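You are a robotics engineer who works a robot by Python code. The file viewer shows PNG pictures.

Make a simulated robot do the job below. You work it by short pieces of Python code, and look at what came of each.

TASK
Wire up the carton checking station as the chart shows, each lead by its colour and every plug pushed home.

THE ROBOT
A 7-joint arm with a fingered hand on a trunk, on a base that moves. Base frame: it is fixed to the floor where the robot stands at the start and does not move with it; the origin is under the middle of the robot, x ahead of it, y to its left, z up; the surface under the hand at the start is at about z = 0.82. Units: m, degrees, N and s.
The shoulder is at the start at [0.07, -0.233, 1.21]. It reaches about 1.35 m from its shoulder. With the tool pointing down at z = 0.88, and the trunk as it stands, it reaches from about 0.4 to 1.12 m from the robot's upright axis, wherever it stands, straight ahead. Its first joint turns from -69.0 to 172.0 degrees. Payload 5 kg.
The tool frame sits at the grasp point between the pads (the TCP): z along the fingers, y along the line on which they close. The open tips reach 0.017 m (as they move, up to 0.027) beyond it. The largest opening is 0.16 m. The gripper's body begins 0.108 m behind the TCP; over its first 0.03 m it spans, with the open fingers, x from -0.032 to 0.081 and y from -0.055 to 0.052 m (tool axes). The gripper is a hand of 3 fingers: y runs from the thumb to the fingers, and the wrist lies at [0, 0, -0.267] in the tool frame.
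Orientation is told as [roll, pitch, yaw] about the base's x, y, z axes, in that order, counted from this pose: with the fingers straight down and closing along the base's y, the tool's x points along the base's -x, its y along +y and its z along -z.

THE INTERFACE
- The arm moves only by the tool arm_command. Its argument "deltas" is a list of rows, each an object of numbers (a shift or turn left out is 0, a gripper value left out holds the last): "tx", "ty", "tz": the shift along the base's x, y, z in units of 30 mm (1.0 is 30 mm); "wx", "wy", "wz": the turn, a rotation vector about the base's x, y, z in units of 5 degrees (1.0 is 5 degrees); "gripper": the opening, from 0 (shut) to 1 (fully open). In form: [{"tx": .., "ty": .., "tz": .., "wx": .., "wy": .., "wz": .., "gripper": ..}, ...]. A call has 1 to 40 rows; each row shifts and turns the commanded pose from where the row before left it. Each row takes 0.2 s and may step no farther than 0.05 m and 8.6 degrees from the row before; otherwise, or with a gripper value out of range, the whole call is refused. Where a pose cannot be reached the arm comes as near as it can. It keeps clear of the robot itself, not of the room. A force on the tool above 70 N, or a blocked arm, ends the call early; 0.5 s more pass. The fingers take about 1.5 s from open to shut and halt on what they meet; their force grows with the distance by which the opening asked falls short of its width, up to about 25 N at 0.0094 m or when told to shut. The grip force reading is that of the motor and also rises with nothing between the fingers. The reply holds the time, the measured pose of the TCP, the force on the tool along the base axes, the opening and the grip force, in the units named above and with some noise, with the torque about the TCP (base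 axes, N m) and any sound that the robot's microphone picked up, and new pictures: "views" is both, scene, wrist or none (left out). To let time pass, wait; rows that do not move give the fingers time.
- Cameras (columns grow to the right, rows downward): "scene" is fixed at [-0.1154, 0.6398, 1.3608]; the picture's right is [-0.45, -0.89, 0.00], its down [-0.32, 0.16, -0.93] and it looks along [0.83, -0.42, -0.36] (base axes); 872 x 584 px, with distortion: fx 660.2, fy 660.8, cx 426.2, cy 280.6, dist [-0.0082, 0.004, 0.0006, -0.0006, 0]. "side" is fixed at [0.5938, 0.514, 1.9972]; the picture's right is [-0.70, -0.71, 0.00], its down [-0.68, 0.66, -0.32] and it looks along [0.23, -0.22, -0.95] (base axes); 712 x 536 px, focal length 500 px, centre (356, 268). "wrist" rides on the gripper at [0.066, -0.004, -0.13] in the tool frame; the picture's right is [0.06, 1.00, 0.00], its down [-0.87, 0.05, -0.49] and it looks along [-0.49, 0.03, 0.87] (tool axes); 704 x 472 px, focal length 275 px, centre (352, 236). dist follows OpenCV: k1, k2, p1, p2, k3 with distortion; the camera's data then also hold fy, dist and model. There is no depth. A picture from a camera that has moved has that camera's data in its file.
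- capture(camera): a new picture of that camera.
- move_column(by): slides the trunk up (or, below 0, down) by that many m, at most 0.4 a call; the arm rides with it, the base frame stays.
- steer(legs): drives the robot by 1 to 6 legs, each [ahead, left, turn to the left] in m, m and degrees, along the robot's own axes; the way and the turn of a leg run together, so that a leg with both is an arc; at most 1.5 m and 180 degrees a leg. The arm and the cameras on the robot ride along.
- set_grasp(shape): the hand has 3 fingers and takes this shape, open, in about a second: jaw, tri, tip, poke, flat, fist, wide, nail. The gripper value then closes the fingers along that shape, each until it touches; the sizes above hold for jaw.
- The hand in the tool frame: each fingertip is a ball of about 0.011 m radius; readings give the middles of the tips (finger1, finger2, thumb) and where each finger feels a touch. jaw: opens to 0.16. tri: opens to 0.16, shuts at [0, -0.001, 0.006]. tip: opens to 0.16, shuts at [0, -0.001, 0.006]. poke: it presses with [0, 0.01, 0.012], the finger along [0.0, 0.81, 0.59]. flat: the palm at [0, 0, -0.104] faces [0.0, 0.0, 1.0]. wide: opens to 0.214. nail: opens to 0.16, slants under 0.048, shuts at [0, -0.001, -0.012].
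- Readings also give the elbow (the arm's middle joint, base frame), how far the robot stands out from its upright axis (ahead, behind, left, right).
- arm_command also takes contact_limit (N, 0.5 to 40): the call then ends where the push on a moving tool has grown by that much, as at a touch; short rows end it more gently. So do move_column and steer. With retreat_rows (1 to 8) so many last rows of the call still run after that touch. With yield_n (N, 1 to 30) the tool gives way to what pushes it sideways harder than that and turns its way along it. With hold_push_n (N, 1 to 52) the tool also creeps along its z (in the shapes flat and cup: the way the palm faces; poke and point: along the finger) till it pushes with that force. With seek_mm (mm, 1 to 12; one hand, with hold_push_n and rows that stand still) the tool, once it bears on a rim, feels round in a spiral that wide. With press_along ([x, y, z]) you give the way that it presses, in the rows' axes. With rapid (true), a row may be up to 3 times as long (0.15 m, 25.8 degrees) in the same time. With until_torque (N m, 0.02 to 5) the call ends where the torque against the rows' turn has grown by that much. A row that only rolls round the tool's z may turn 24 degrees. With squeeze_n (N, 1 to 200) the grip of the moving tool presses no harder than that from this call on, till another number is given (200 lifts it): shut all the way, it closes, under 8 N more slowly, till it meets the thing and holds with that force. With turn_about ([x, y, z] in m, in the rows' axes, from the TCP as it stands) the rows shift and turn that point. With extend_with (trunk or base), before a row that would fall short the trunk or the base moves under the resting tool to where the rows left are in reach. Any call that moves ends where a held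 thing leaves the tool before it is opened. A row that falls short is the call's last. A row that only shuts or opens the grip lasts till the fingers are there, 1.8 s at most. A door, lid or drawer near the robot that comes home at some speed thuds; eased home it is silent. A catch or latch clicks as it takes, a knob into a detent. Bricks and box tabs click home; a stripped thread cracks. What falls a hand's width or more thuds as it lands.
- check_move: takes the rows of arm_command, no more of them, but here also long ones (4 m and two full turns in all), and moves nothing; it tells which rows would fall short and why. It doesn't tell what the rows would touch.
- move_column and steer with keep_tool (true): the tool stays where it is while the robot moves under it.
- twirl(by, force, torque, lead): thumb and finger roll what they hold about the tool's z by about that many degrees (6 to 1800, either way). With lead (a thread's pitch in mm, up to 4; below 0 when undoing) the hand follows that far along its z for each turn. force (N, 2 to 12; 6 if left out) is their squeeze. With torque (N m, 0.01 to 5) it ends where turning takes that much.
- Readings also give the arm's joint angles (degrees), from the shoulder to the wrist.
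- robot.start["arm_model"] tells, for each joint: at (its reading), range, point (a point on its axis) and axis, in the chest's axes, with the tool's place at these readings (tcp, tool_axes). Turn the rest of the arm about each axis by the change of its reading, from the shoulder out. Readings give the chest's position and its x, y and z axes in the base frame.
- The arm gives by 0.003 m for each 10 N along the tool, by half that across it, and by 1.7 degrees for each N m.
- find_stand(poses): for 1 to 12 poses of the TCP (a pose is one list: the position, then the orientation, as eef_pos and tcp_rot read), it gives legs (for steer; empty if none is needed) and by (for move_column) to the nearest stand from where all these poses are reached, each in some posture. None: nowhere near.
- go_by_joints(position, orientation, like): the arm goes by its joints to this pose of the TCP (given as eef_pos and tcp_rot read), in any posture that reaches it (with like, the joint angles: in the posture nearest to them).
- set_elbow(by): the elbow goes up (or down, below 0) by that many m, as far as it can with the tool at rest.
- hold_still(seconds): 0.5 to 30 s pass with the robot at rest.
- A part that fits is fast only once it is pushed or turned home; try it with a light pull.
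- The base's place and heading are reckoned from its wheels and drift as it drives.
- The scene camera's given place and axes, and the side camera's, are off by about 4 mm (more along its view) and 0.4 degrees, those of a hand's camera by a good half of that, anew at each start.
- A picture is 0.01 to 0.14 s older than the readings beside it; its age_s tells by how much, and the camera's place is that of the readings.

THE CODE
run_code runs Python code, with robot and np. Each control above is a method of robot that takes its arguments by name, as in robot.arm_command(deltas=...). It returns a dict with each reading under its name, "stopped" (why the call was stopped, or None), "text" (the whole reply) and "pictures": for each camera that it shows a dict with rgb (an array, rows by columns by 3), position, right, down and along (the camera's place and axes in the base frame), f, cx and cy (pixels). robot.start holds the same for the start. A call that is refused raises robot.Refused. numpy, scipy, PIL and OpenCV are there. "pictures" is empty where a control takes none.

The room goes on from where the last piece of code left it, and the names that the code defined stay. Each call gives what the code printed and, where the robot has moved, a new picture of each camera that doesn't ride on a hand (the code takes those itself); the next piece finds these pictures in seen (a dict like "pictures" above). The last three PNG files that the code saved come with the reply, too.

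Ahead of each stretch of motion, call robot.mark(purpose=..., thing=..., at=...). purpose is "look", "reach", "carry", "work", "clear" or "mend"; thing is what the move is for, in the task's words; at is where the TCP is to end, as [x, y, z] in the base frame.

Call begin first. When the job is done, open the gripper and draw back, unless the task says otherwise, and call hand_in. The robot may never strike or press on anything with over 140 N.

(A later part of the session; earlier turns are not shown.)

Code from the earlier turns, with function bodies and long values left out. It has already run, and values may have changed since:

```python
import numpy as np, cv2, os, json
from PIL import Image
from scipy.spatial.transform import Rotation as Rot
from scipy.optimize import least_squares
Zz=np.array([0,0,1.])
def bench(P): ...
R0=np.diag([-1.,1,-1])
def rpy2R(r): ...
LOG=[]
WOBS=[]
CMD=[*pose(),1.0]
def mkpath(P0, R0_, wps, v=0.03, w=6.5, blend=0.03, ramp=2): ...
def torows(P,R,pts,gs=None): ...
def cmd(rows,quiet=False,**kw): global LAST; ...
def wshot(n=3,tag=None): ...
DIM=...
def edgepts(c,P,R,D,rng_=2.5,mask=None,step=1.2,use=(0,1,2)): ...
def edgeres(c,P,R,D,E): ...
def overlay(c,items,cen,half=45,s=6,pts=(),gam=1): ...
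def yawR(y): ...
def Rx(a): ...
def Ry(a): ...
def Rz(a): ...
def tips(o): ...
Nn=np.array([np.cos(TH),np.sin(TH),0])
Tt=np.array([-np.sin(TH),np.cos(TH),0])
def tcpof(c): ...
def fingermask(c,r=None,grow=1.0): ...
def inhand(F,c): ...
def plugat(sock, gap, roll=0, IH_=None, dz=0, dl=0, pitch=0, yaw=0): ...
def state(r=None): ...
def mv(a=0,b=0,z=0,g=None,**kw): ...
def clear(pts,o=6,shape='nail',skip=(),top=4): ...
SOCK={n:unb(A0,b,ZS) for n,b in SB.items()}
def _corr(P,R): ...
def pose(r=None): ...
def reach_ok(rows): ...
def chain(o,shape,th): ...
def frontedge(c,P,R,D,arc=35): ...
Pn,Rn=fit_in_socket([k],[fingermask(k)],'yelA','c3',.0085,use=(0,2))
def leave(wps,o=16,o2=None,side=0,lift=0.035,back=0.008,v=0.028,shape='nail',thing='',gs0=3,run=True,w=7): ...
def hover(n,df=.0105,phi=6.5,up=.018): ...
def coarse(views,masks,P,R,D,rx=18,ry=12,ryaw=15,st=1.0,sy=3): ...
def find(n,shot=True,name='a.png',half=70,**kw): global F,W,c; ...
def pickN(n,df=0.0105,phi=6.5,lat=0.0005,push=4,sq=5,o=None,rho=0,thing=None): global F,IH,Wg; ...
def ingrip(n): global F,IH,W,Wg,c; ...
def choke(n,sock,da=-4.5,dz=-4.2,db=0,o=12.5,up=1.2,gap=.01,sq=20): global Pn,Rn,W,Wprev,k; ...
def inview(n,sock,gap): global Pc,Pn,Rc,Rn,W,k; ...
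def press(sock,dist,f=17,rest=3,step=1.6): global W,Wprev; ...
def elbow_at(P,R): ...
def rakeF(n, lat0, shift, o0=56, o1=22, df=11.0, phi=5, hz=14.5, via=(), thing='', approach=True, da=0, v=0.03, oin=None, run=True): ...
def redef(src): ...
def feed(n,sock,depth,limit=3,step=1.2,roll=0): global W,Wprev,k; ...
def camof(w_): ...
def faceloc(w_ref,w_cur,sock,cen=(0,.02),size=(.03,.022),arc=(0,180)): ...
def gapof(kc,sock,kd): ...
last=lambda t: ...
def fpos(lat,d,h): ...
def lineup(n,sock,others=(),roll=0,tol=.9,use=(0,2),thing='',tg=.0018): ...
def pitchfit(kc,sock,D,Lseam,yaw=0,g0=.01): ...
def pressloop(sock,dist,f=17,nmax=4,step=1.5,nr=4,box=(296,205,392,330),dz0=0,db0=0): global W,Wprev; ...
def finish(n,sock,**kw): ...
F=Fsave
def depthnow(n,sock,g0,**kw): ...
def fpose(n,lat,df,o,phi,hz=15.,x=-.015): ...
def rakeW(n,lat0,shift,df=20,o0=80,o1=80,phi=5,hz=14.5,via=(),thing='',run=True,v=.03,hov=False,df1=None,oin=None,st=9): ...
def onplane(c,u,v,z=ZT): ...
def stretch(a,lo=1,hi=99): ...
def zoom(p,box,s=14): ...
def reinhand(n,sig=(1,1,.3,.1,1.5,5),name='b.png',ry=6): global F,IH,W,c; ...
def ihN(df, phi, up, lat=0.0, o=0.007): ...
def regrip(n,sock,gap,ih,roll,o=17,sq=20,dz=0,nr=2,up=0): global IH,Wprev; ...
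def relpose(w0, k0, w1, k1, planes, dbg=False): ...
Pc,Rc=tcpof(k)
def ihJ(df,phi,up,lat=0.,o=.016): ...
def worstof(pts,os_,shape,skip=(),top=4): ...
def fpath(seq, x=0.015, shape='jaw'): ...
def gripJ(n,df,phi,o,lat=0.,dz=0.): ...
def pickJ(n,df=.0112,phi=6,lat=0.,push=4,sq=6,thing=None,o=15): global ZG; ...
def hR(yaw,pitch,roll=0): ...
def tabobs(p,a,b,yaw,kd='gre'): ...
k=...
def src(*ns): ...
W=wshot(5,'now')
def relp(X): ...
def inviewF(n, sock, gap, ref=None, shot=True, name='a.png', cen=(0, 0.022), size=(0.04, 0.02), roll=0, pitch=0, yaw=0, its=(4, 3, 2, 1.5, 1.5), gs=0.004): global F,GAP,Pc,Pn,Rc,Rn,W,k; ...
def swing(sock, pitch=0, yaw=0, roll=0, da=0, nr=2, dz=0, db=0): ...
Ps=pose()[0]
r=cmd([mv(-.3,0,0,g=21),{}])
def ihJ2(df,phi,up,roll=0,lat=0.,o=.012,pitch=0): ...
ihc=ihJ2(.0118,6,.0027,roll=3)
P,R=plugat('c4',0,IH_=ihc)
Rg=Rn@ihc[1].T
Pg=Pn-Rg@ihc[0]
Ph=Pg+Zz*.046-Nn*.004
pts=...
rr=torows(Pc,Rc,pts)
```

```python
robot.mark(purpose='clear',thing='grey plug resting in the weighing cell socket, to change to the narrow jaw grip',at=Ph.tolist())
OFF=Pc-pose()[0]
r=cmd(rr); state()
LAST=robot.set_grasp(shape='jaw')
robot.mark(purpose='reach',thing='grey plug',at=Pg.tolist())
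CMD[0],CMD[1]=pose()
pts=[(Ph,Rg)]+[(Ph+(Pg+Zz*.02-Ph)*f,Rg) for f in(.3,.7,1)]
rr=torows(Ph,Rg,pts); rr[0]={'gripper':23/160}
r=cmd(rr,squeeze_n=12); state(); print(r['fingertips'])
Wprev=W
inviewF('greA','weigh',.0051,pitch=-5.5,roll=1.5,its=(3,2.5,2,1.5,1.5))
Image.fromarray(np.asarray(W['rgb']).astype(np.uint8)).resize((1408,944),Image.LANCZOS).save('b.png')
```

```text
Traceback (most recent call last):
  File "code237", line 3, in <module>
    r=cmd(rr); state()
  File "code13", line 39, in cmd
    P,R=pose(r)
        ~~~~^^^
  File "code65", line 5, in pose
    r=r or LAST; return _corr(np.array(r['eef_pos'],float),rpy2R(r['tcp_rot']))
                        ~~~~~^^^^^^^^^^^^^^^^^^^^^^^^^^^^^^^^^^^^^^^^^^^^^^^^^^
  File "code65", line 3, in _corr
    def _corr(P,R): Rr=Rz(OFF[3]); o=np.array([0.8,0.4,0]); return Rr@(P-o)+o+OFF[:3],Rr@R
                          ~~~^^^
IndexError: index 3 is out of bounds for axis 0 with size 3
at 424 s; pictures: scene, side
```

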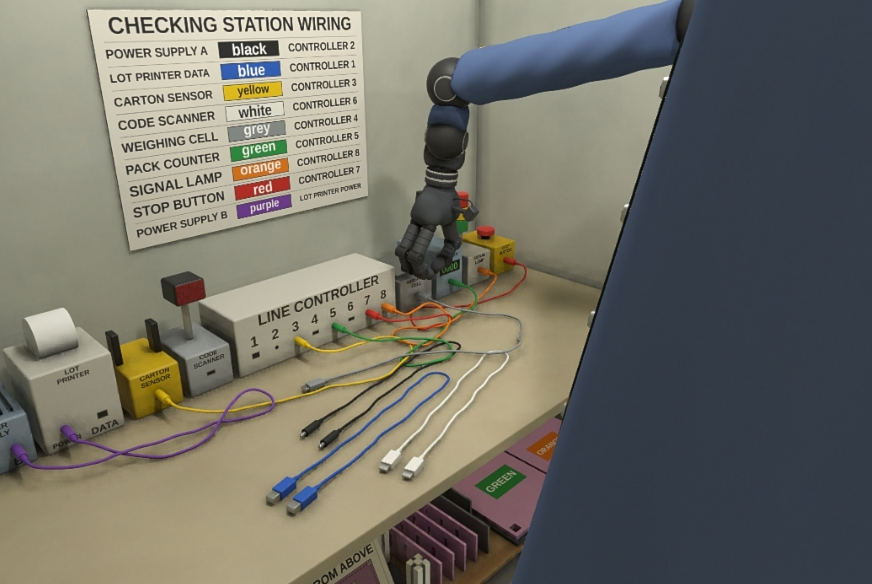

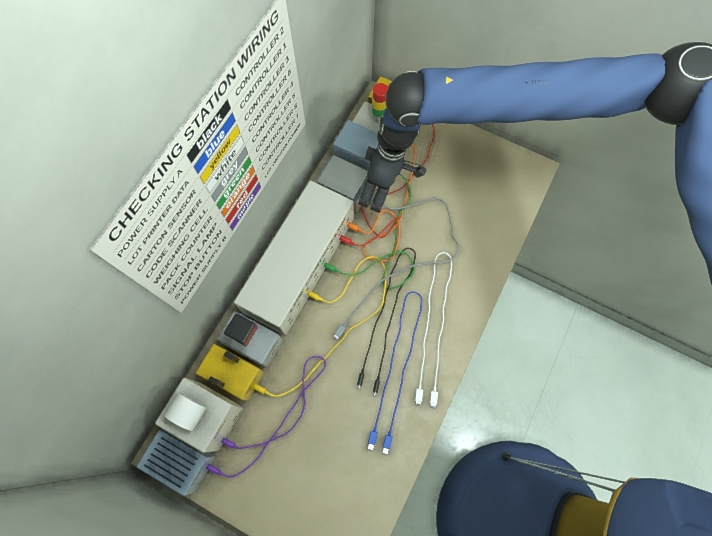

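```python
dOFF=OFF.copy(); Pold=Pc-dOFF
raw=LOG[-2][2]; Rold=CMD[1].copy(); Pchk=CMD[0].copy()
for row in LOG[-1][0][::-1]:
    Rold=Rot.from_rotvec(np.radians(5)*np.array([row.get(k_,0) for k_ in('wx','wy','wz')])).as_matrix().T@Rold; Pchk=Pchk-0.03*np.array([row.get(k_,0) for k_ in('tx','ty','tz')])
Rr=Rold@rpy2R(raw['tcp_rot']).T; print(np.degrees(Rot.from_matrix(Rr).as_rotvec()), (Pchk-Pold)*1000)
yw=np.degrees(Rot.from_matrix(Rr).as_rotvec())[2]; o_=np.array([.8,.4,0])
OFF=np.r_[Pold-(Rz(yw)@(np.array(raw['eef_pos'])-o_)+o_),yw]; print(OFF,dOFF*1000)
print((_corr(np.array(LOG[204][2]['eef_pos']),np.eye(3))[0]-Ps)*1000)
print(bench(pose()[0]),bench(Ph)); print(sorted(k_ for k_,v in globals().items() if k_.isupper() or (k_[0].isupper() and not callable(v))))
```

```text
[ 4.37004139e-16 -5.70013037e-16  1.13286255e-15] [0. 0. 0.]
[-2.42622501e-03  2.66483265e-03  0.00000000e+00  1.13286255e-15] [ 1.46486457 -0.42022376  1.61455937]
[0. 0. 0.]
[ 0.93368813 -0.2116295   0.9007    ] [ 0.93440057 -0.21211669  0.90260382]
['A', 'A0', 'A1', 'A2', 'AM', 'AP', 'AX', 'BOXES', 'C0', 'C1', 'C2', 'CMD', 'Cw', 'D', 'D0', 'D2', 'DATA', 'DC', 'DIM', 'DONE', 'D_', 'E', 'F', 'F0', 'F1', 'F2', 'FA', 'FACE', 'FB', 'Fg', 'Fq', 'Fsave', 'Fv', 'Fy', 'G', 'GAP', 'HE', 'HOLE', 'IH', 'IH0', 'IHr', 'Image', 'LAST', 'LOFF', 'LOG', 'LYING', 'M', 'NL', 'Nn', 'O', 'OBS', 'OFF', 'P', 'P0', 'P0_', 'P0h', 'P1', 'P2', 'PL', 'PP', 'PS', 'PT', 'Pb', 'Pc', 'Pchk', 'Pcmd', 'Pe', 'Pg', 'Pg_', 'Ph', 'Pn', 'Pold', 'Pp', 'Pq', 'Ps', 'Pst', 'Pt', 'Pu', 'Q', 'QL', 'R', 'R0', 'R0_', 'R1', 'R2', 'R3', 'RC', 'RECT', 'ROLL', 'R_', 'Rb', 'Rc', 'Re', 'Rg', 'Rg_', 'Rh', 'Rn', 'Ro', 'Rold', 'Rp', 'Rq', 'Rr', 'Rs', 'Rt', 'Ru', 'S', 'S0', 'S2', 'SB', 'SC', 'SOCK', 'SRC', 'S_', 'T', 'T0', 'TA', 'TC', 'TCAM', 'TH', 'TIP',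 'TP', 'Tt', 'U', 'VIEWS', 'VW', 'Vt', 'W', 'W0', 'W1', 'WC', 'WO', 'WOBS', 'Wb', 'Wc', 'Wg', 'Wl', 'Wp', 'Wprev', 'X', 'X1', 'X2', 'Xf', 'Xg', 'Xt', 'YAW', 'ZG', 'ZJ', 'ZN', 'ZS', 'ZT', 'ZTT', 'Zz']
at 424 s; pictures: none, as the robot has not moved
```

```python
LAST=robot.set_grasp(shape='jaw')
robot.mark(purpose='reach',thing='grey plug',at=Pg.tolist())
CMD[0],CMD[1]=pose()
pts=[(Ph,Rg)]+[(Ph+(Pg+Zz*.02-Ph)*f,Rg) for f in(.3,.7,1)]
rr=torows(Ph,Rg,pts); rr[0]={'gripper':23/160}
r=cmd(rr,squeeze_n=12); state(); print(r['fingertips'])
Wprev=W
inviewF('greA','weigh',.0051,pitch=-5.5,roll=1.5,its=(3,2.5,2,1.5,1.5)); print(bench(Pc-pose()[0])*1000)
Image.fromarray(np.asarray(W['rgb']).astype(np.uint8)).resize((1408,944),Image.LANCZOS).save('b.png')
```

```text
t 428.8 pos [0.9594, 0.0841, 0.8742] rot [4.1, -5.9, 23.6] F [0.3, -0.5, 0.2] open 0.0244 grip 0.0 stop None
   err mm [-0.1  1.5 -0.3] deg [0.1 0.1 0.1] q [101.9, 66.1, -118.4, 85.7, -65.7, 7.2, 22.5] elb [ 0.51 -0.37  1.36]
   F bench [ 0.1 -0.6  0.2] mean None touch None | []
[[0.0145, 0.0215, 0.0063], [-0.0148, 0.0209, 0.0065], [-0.0003, -0.0233, 0.0046]]
match 0.91 gap 6.1(0.5) yaw -1.6(0.5) pitch(nose down+) -1.3(2.6) roll -4.2(1.5) off -0.4 0.2 120 tips [[-40.0, 16.6, 20.9], [-10.9, 19.6, 23.3], [-19.4, -25.8, 17.4]]
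[ 1.49761842 -2.15844839  2.32817303]
at 429 s; pictures: scene, side, a.png, b.png
```

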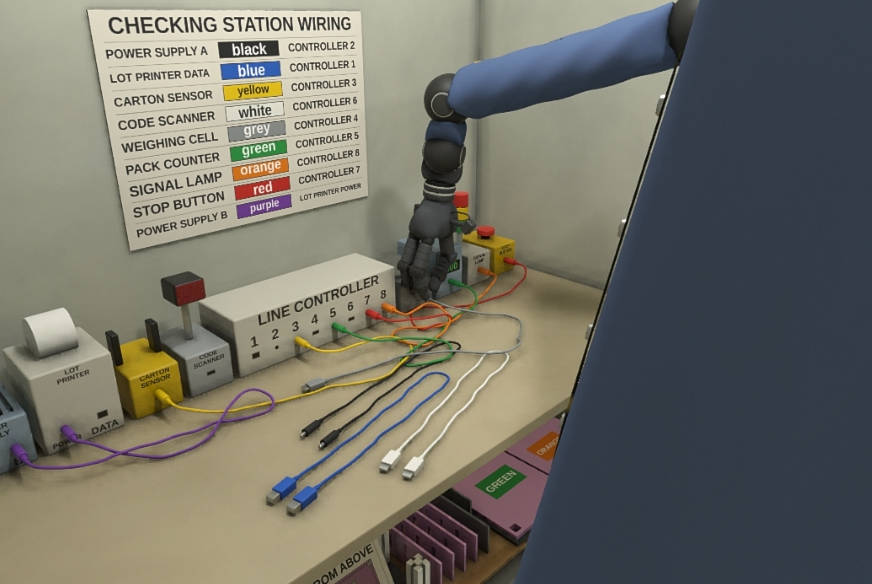

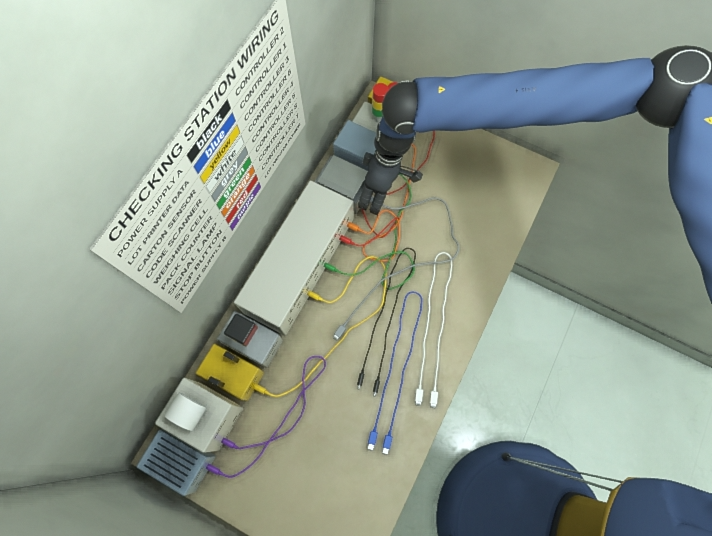

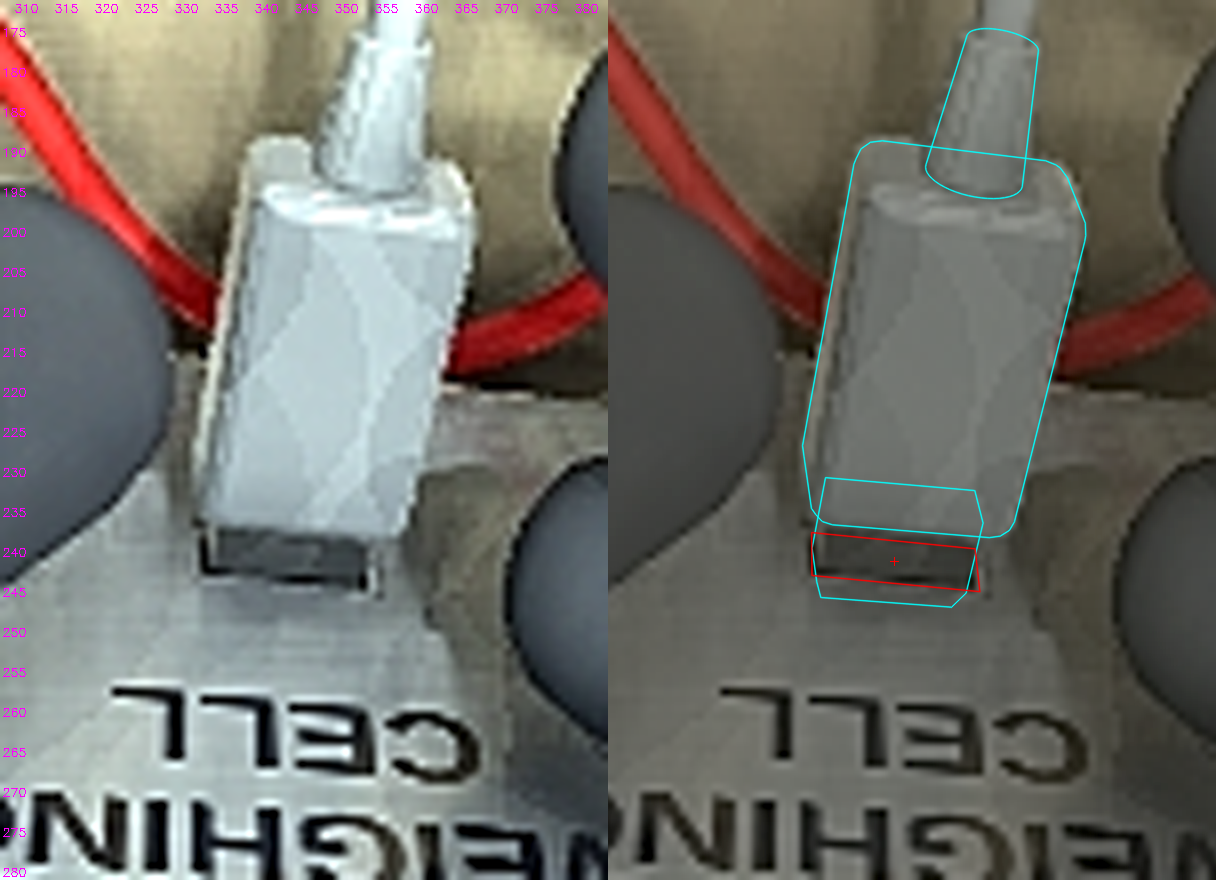

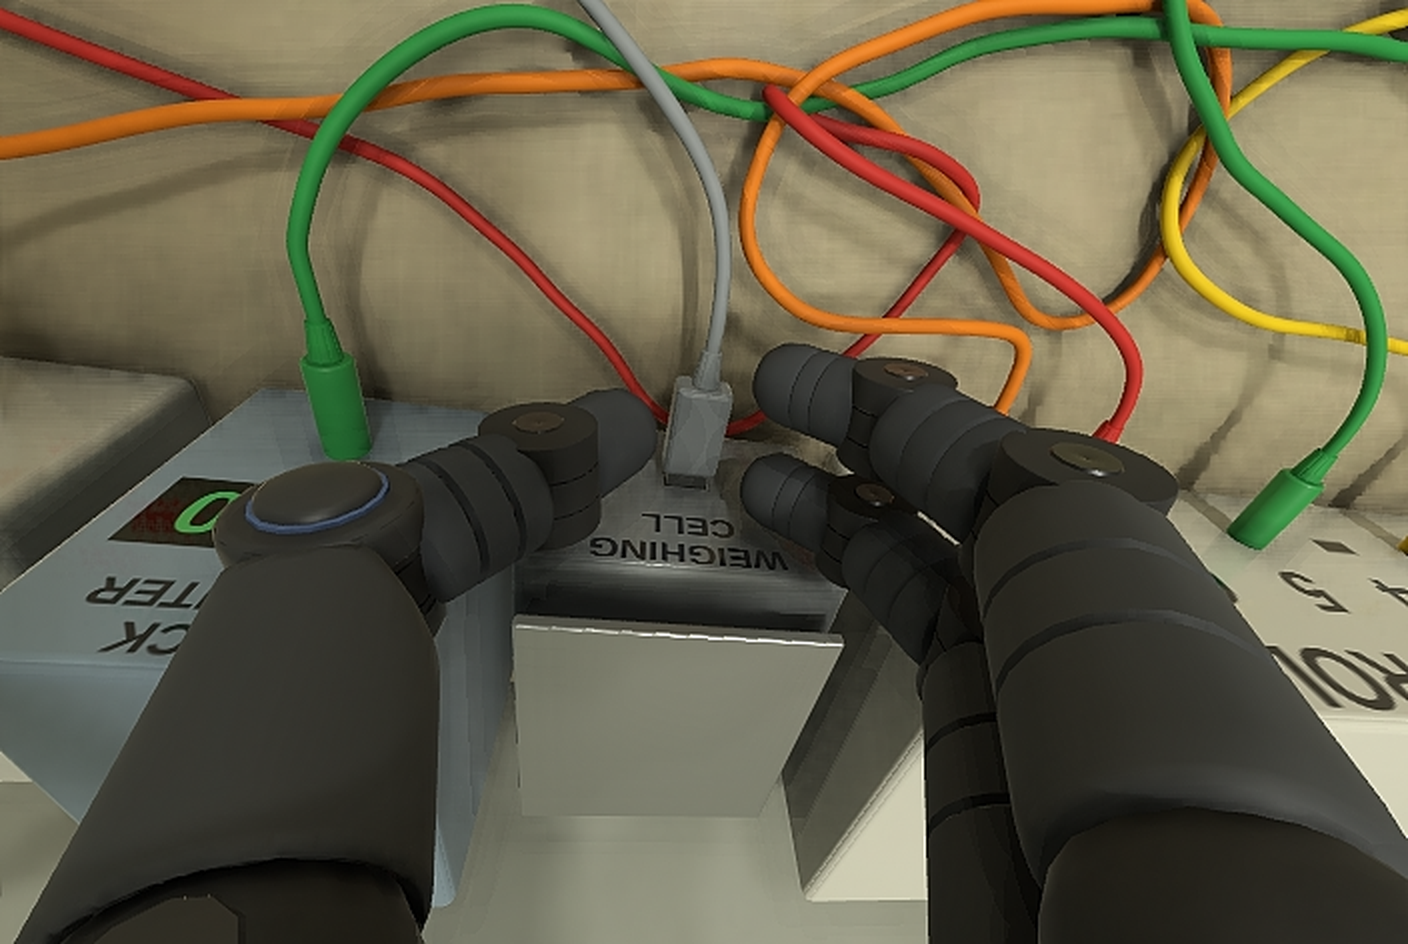

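```python
def camZ(w_,sock,ref=None,cen=(0,.022),size=(.04,.02),dz=0):
    k_,mt=faceloc(ref or last('aim '+sock),w_,sock,cen=cen,size=size)
    u=SOCK[sock]-k_.p; e=pose(w_['r'])[0][2]+dz-tcpof(k_)[0][2]; k_.p=k_.p+u*e/u[2]; return k_
def multiin(n,sock,ws,gap,pitch=0,roll=0,yaw=0,its=(3,2.5,2,1.5,1.5),name='a.png',**kw):
    global k,F,Pc,Rc,Pn,Rn,GAP
    ks=[camZ(w_,sock,**kw) for w_ in ws]; D=DIM[n[:3]]; ms=[fingermask(k_,w_['r']) for k_,w_ in zip(ks,ws)]
    sg=np.array([.003,.0004,.0003,3,5,2.]); x=np.zeros(6)
    def un(x):
        v=x*sg; R=yawR(yaw+v[3])@Ry(pitch+v[4])@Rx(roll+v[5]); return SOCK[sock]+Tt*v[1]+Zz*v[2]-R[:,0]*(gap+v[0]),R
    for rg in its:
        Es=[edgepts(k_,*un(x),D,rg,m,use=(0,2)) for k_,m in zip(ks,ms)]
        def f(x):
            r=np.concatenate([edgeres(k_,*un(x),D,E) for k_,E in zip(ks,Es)]); s=0.35*rg/1.5; return np.r_[np.sign(r)*np.sqrt(np.log1p((r/s)**2))*s/0.6,x]
        so=least_squares(f,x); x=so.x
    sd=np.sqrt(np.diag(np.linalg.inv(so.jac.T@so.jac)))*sg; v=x*sg; Pn,Rn=un(x); GAP=gap+v[0]; F=dict(P=Pn,R=Rn); k=ks[-1]; Pc,Rc=tcpof(k)
    print('gap %.1f(%.1f) yaw %.1f(%.1f) pitch %.1f(%.1f) roll %.1f(%.1f) off %.1f %.1f'%(GAP*1e3,sd[0]*1e3,yaw+v[3],sd[3],pitch+v[4],sd[4],roll+v[5],sd[5],v[1]*1e3,v[2]*1e3),'cam-arm',[(bench(tcpof(k_)[0]-pose(w_['r'])[0])*1000).round(1).tolist() for k_,w_ in zip(ks,ws)])
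    for k_,w_ in zip(ks,ws):
        P_,R_=tcpof(k_); t_=w_['r'].get('touch')
        print('   balls',[((P_+R_@np.array(t)-Pn)@Rn*1000).round(1).tolist() for t in w_['r']['fingertips']],'touch',t_ and [None if t is None else ((P_+R_@np.array(t)-Pn)@Rn*1000).round(1).tolist() for t in t_])
    Image.fromarray(np.hstack([overlay(k_,[(Pn,Rn,D)],Pn-Rn[:,0]*.012,50,7,gam=.7)[:,105:-105] for k_ in ks])).save(name)
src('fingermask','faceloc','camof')
multiin('greA','weigh',[WOBS[-3],WOBS[-2],WOBS[-1]],.0055,pitch=-4)
```

```text
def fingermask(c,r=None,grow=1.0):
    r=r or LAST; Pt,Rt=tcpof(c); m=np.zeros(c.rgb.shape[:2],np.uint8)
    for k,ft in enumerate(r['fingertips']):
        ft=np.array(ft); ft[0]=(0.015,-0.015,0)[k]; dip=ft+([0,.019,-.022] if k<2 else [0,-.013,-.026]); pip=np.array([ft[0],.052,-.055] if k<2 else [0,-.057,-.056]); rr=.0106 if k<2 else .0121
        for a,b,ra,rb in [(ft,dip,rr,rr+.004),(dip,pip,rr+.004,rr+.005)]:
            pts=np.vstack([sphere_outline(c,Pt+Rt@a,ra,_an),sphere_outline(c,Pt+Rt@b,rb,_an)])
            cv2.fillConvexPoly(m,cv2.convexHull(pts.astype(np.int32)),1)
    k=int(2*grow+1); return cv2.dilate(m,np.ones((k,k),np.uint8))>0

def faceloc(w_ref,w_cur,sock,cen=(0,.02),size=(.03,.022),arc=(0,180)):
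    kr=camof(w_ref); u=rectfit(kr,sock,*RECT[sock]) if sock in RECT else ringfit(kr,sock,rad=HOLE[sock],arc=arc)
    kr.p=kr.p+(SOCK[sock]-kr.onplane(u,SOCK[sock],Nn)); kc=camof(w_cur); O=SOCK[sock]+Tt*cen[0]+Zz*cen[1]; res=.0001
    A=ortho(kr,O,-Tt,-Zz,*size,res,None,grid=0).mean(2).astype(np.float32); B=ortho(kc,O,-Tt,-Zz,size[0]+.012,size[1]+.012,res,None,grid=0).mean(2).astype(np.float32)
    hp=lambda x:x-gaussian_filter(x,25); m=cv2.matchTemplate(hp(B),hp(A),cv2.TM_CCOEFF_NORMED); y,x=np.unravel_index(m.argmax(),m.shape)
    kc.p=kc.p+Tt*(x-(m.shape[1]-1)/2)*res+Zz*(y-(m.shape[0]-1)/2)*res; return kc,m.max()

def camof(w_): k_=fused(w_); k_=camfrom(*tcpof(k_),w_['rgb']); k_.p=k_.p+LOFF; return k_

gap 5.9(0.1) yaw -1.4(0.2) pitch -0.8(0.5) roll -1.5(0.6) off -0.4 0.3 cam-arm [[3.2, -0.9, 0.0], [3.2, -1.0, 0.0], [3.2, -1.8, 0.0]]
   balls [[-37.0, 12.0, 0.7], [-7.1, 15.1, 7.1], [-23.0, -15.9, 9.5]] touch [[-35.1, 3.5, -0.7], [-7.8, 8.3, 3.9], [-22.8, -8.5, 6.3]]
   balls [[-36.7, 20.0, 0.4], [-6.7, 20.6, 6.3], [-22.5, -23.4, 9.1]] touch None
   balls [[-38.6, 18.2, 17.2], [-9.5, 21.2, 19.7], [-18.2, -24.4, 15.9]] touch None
at 429 s; pictures: a.png
```

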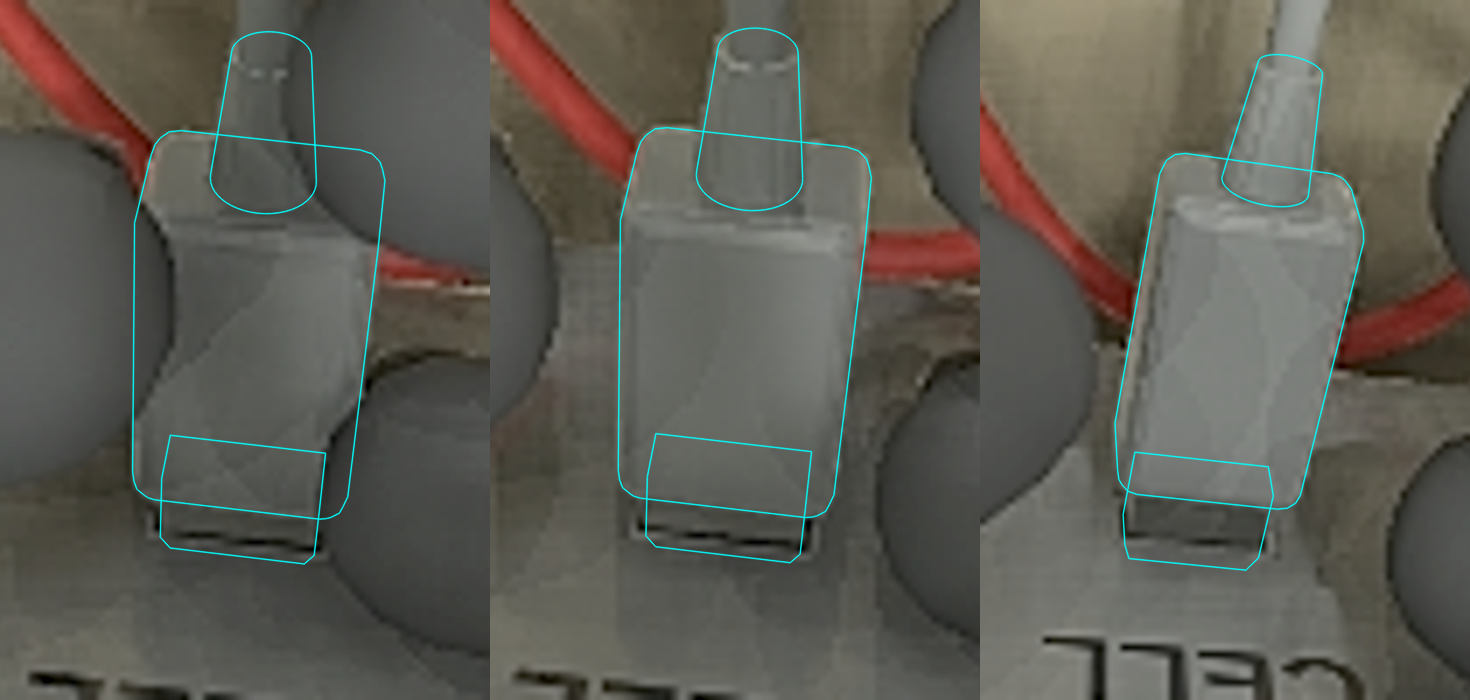

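```python
Rn=yawR(-1.)@Ry(-.8)@Rx(-.7)
Rg=Rn@ihc[1].T; Pg=Pn-Rg@ihc[0]; print((bench(Pg-Pc)*1000).round(1))
w_=Rot.from_matrix(Rg@Rc.T).as_rotvec()
pts=[(Pc+(Pg-Pc)*np.array([g_,g_,f]),Rot.from_rotvec(w_*g_).as_matrix()@Rc) for f,g_ in((.2,.5),(.55,.9),(.85,1),(1,1))]
rr=torows(Pc,Rc,pts); CMD[0],CMD[1]=pose()
r=cmd(rr); state()
Wprev=W; W=wshot(4,'in weigh'); multiin('greA','weigh',[WOBS[-3],WOBS[-2],W],.0059,pitch=-1,its=(2,1.5,1.5))
```

```text
[ -2.8   0.2 -15.1]
t 429.9 pos [0.9557, 0.0835, 0.8596] rot [2.4, -1.0, 22.8] F [0.0, 0.0, 0.4] open 0.0243 grip 0.1 stop None
   err mm [-0.9  0.3  0.5] deg [0.2 0.  0. ] q [100.6, 62.6, -119.1, 82.1, -69.1, 8.8, 23.3] elb [ 0.54 -0.35  1.36]
   F bench [0.  0.  0.4] mean None touch None | []
gap 6.1(0.1) yaw -1.5(0.2) pitch -0.4(0.5) roll -1.2(0.5) off -0.4 0.2 cam-arm [[3.2, -1.0, 0.0], [3.2, -1.8, 0.0], [3.4, -1.7, 0.0]]
   balls [[-36.6, 20.0, 0.2], [-6.7, 20.7, 6.2], [-22.4, -23.3, 9.2]] touch None
   balls [[-38.6, 18.3, 16.9], [-9.6, 21.3, 19.6], [-18.1, -24.3, 16.0]] touch None
   balls [[-42.4, 19.2, 3.0], [-13.2, 21.9, 3.1], [-22.6, -23.6, 2.0]] touch None
at 430 s; pictures: scene, side, a.png
```

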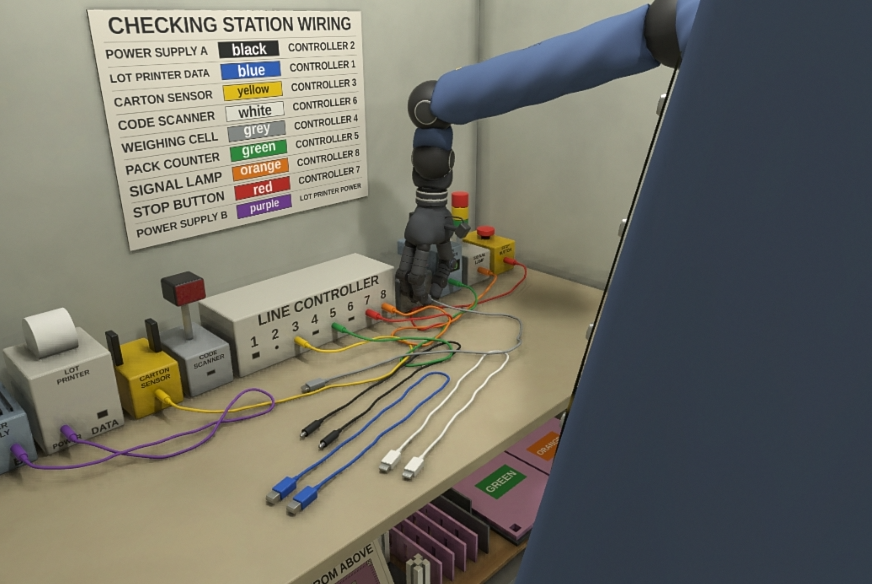

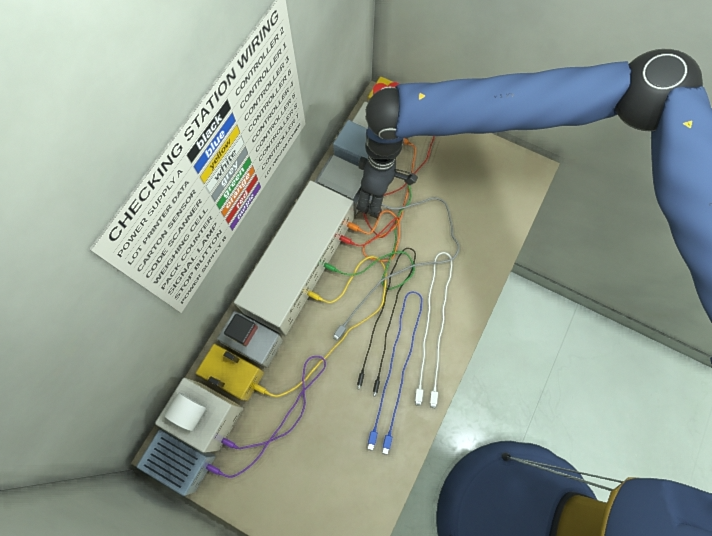

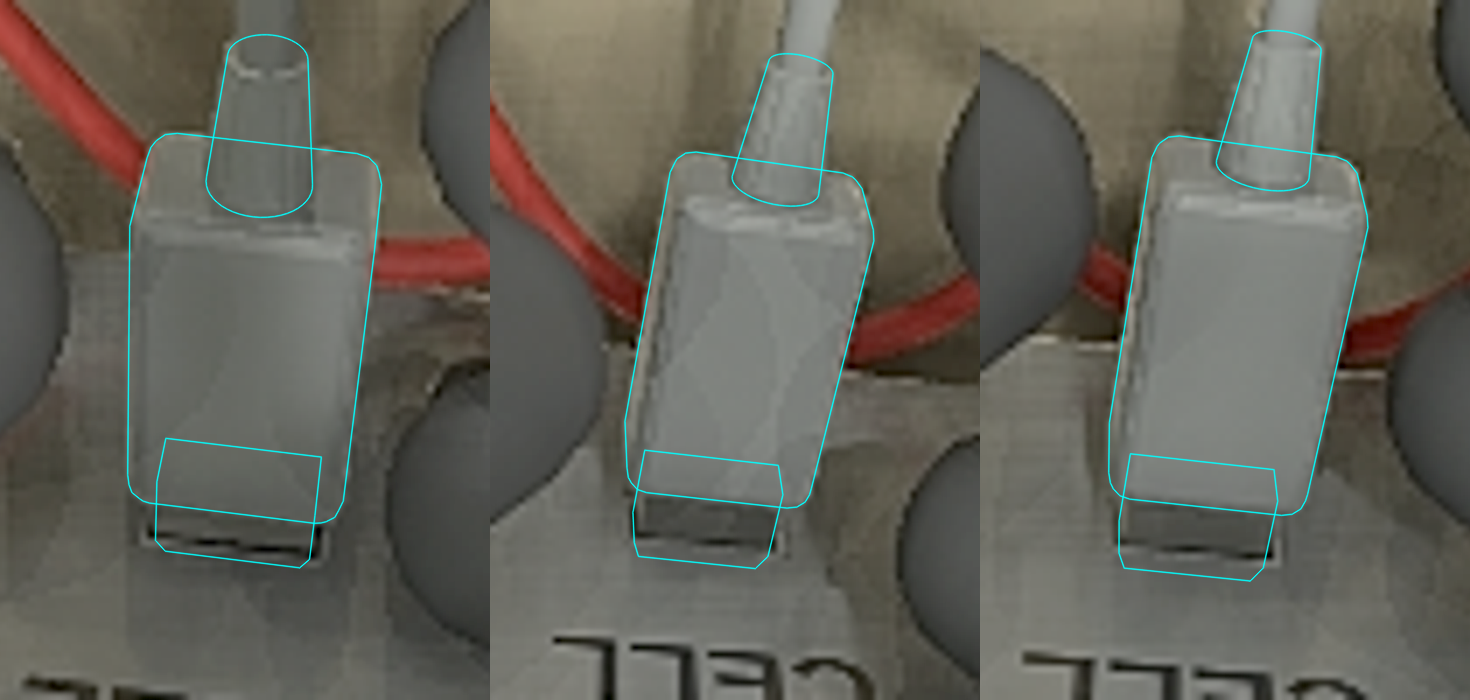

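```python
CMD[0],CMD[1]=pose()
r=cmd([mv(1.0,0.2,-.7),dict(gripper=0),{}],squeeze_n=16); state(); print(r['fingertips'])
Wprev=W; W=wshot(4,'in weigh'); multiin('greA','weigh',[W],.0061,pitch=-.5,yaw=-1.5,roll=-1,its=(2,1.5,1.5))
Image.fromarray(np.hstack([zoom(p,(315,165,385,275),8) for p in(Wprev,W)])).save('b.png')
```

```text
t 431.5 pos [0.9574, 0.0825, 0.8583] rot [2.4, -1.0, 22.8] F [-1.0, -1.1, 0.7] open 0.007 grip 16.4 stop None
   err mm [ 0.3 -1.7 -0.6] deg [0. 0. 0.] q [100.5, 62.5, -119.1, 82.0, -69.0, 8.9, 23.2] elb [ 0.54 -0.35  1.36]
   F bench [-1.3 -0.7  0.7] mean [-0.7, -0.16, 0.56] touch [[0.0133, 0.0038, 0.0087], [-0.0144, 0.0071, 0.0064], [-0.0006, -0.008, 0.0047]] | []
[[0.0146, 0.0123, 0.0063], [-0.0153, 0.0148, 0.0076], [-0.0005, -0.0172, 0.005]]
gap 6.1(0.6) yaw -0.9(0.5) pitch 0.1(2.9) roll -1.1(1.2) off -0.5 -0.0 cam-arm [[3.5, -0.6, -0.0]]
   balls [[-39.9, 10.3, 0.9], [-10.4, 15.9, 0.4], [-21.9, -17.6, 0.7]] touch [[-37.7, 2.1, -2.0], [-10.5, 8.1, 1.1], [-22.7, -8.4, 1.6]]
at 432 s; pictures: scene, side, a.png, b.png
```

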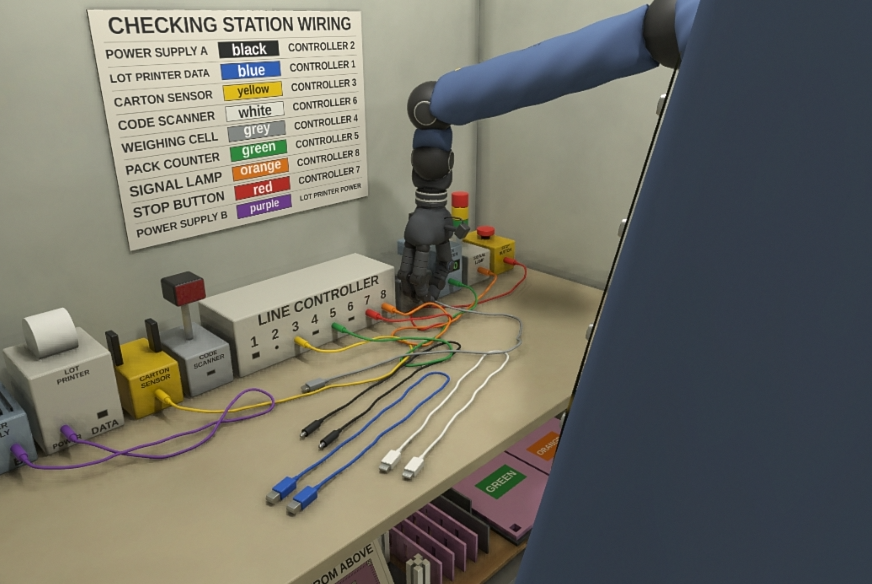

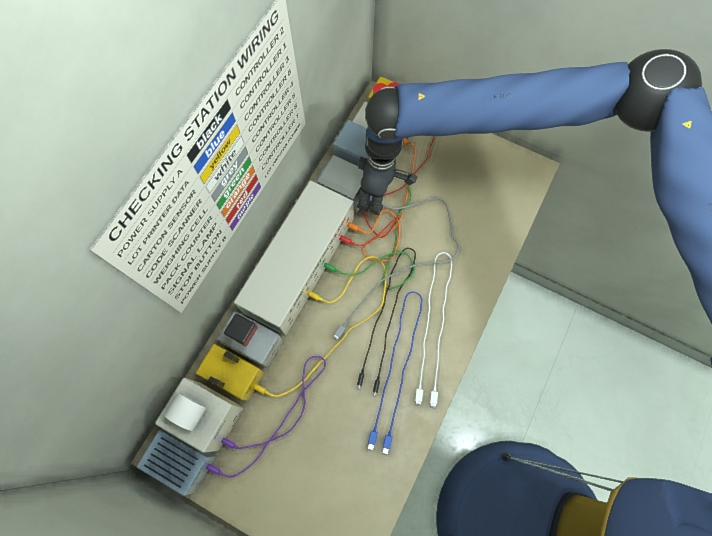

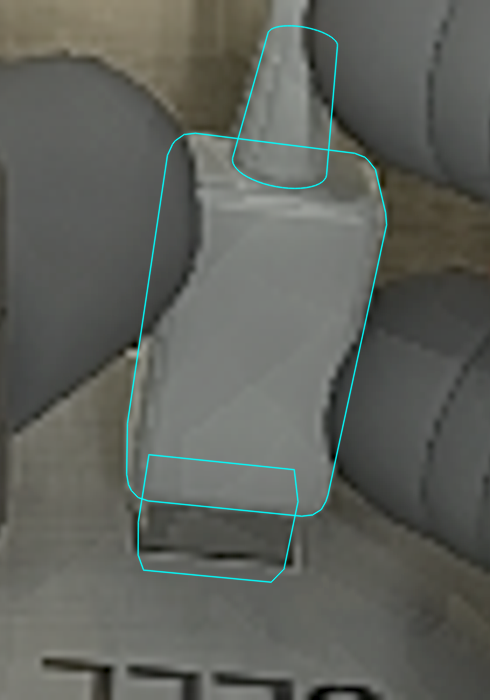

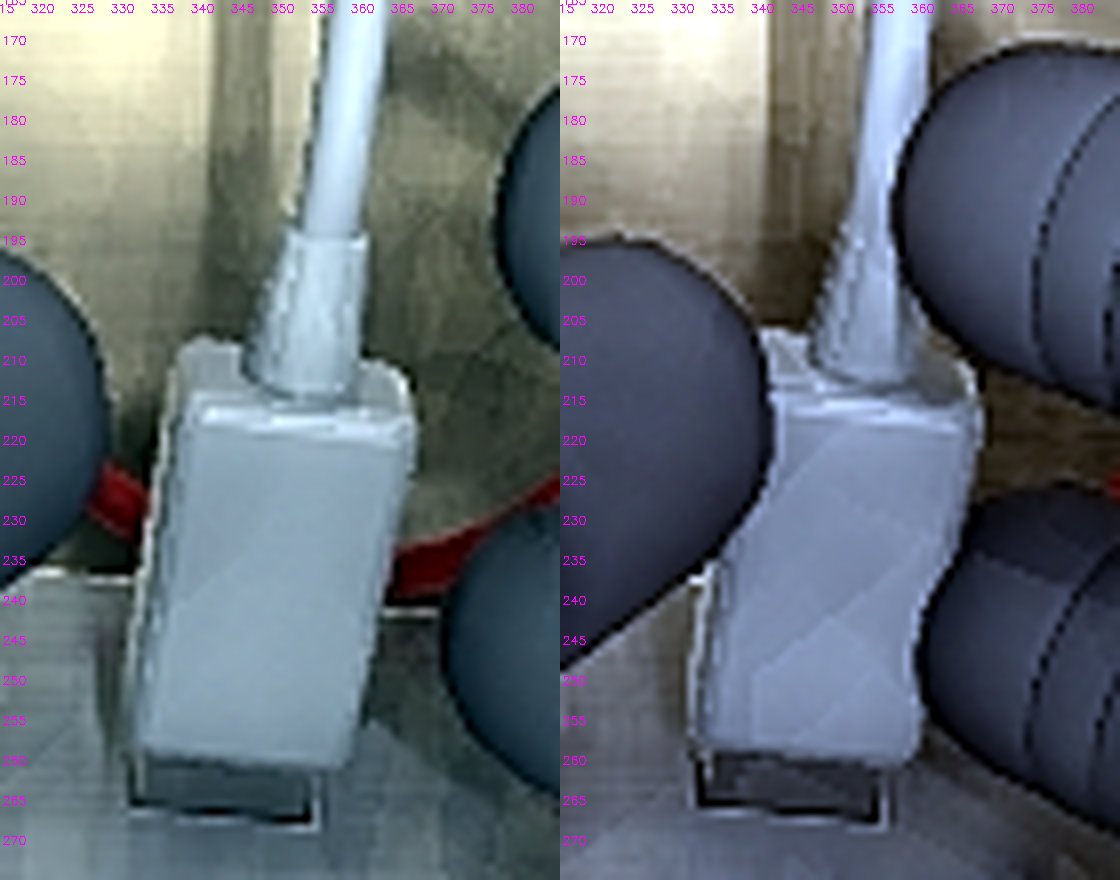

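```python
IH=inhand(F,k); IHg=IH; Wg=W; print((IH[0]*1000).round(1),Rot.from_matrix(R0@IH[1]).as_euler('ZYX',degrees=True).round(1))
P,R=pose(); CMD[0],CMD[1]=P,R
P1,R1=plugat('c4',.0088+.013,dz=.005); print('home',clear([plugat('c4',0)],o=9,shape='jaw'))
Pb=P-Nn*.010
wps=[(P-Nn*.022+Zz*.012,R),(P-Nn*.03+Zz*.06+Tt*.02,R),(P1-Nn*.012+Zz*.055-Tt*.025,R1),(P1-Nn*.008+Zz*.015,R1),(P1,R1)]
pts=[(P-Nn*d,R) for d in(.002,.0055,.010)]+mkpath(Pb,R,wps,v=.026,w=6.5,blend=.02,ramp=2)
rr=torows(P,R,pts); print(len(rr),worstof(pts[3:],[9]*len(pts),'jaw'),reach_ok(rr))
robot.mark(purpose='carry',thing='grey plug to controller 4',at=P1.tolist())
r=cmd(rr,squeeze_n=16); state(); print(r['fingertips'])
aimF('greA','c4',others=(),sig=(.5,.5,.25,2,1,2)); print(bench(Pc-pose()[0])*1000)
Image.fromarray(np.asarray(W['rgb']).astype(np.uint8)).resize((1408,944),Image.LANCZOS).save('b.png')
```

```text
[-24.   -2.1   7.2] [-5.9  0.9 -3.6]
home {'ctl': (0.3, 'f2.0.00'), '@c3': (1.6, 'f2.0.50'), '@c5': (1.7, 'th.0.50'), 'table': (20.2, 'th.0.00')}
18 {'@c3': (6.5, 'f2.0.33', 14), '@c5': (8.8, 'th.0.33', 14), 'ctl': (22.1, 'f2.0.00', 14), 'table': (25.2, 'th.0.00', 14)} True
t 435.8 pos [0.8707, 0.3162, 0.8633] rot [3.5, -1.4, 23.5] F [-0.8, 0.3, 1.1] open 0.007 grip 16.2 stop None
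   err mm [1.2 1.4 0. ] deg [ 0.1 -0.1 -0.2] q [98.8, 50.7, -115.3, 94.8, -67.7, 5.1, 46.4] elb [ 0.62 -0.27  1.37]
   F bench [-0.7  0.5  1.1] mean None touch [[0.0118, 0.0039, 0.0089], [-0.0138, 0.0069, 0.0057], [-0.0003, -0.0073, 0.0063]] | []
[[0.0146, 0.0123, 0.0063], [-0.0153, 0.0148, 0.0076], [-0.0004, -0.0161, 0.0051]]
loc shift [ 0.59 -0.17  0.43] [ 0.01 -0.03 -0.01] {'c4': [0.0, -0.0]}
in hand [-24.3  -2.    7.1] [-5.9 -0.  -3.9] [0.19 0.12 0.23 1.36 0.76 0.38] 0.21 tips [[-40.2, 10.1, 1.5], [-10.7, 15.8, 0.6], [-22.4, -16.6, 0.9]]
tip rel socket [-10.4   0.2   6.1] ypr [-0.1 -1.1 -0.3]
[ 1.12803209 -1.29859999  0.73799845]
at 436 s; pictures: scene, side, a.png, b.png
```

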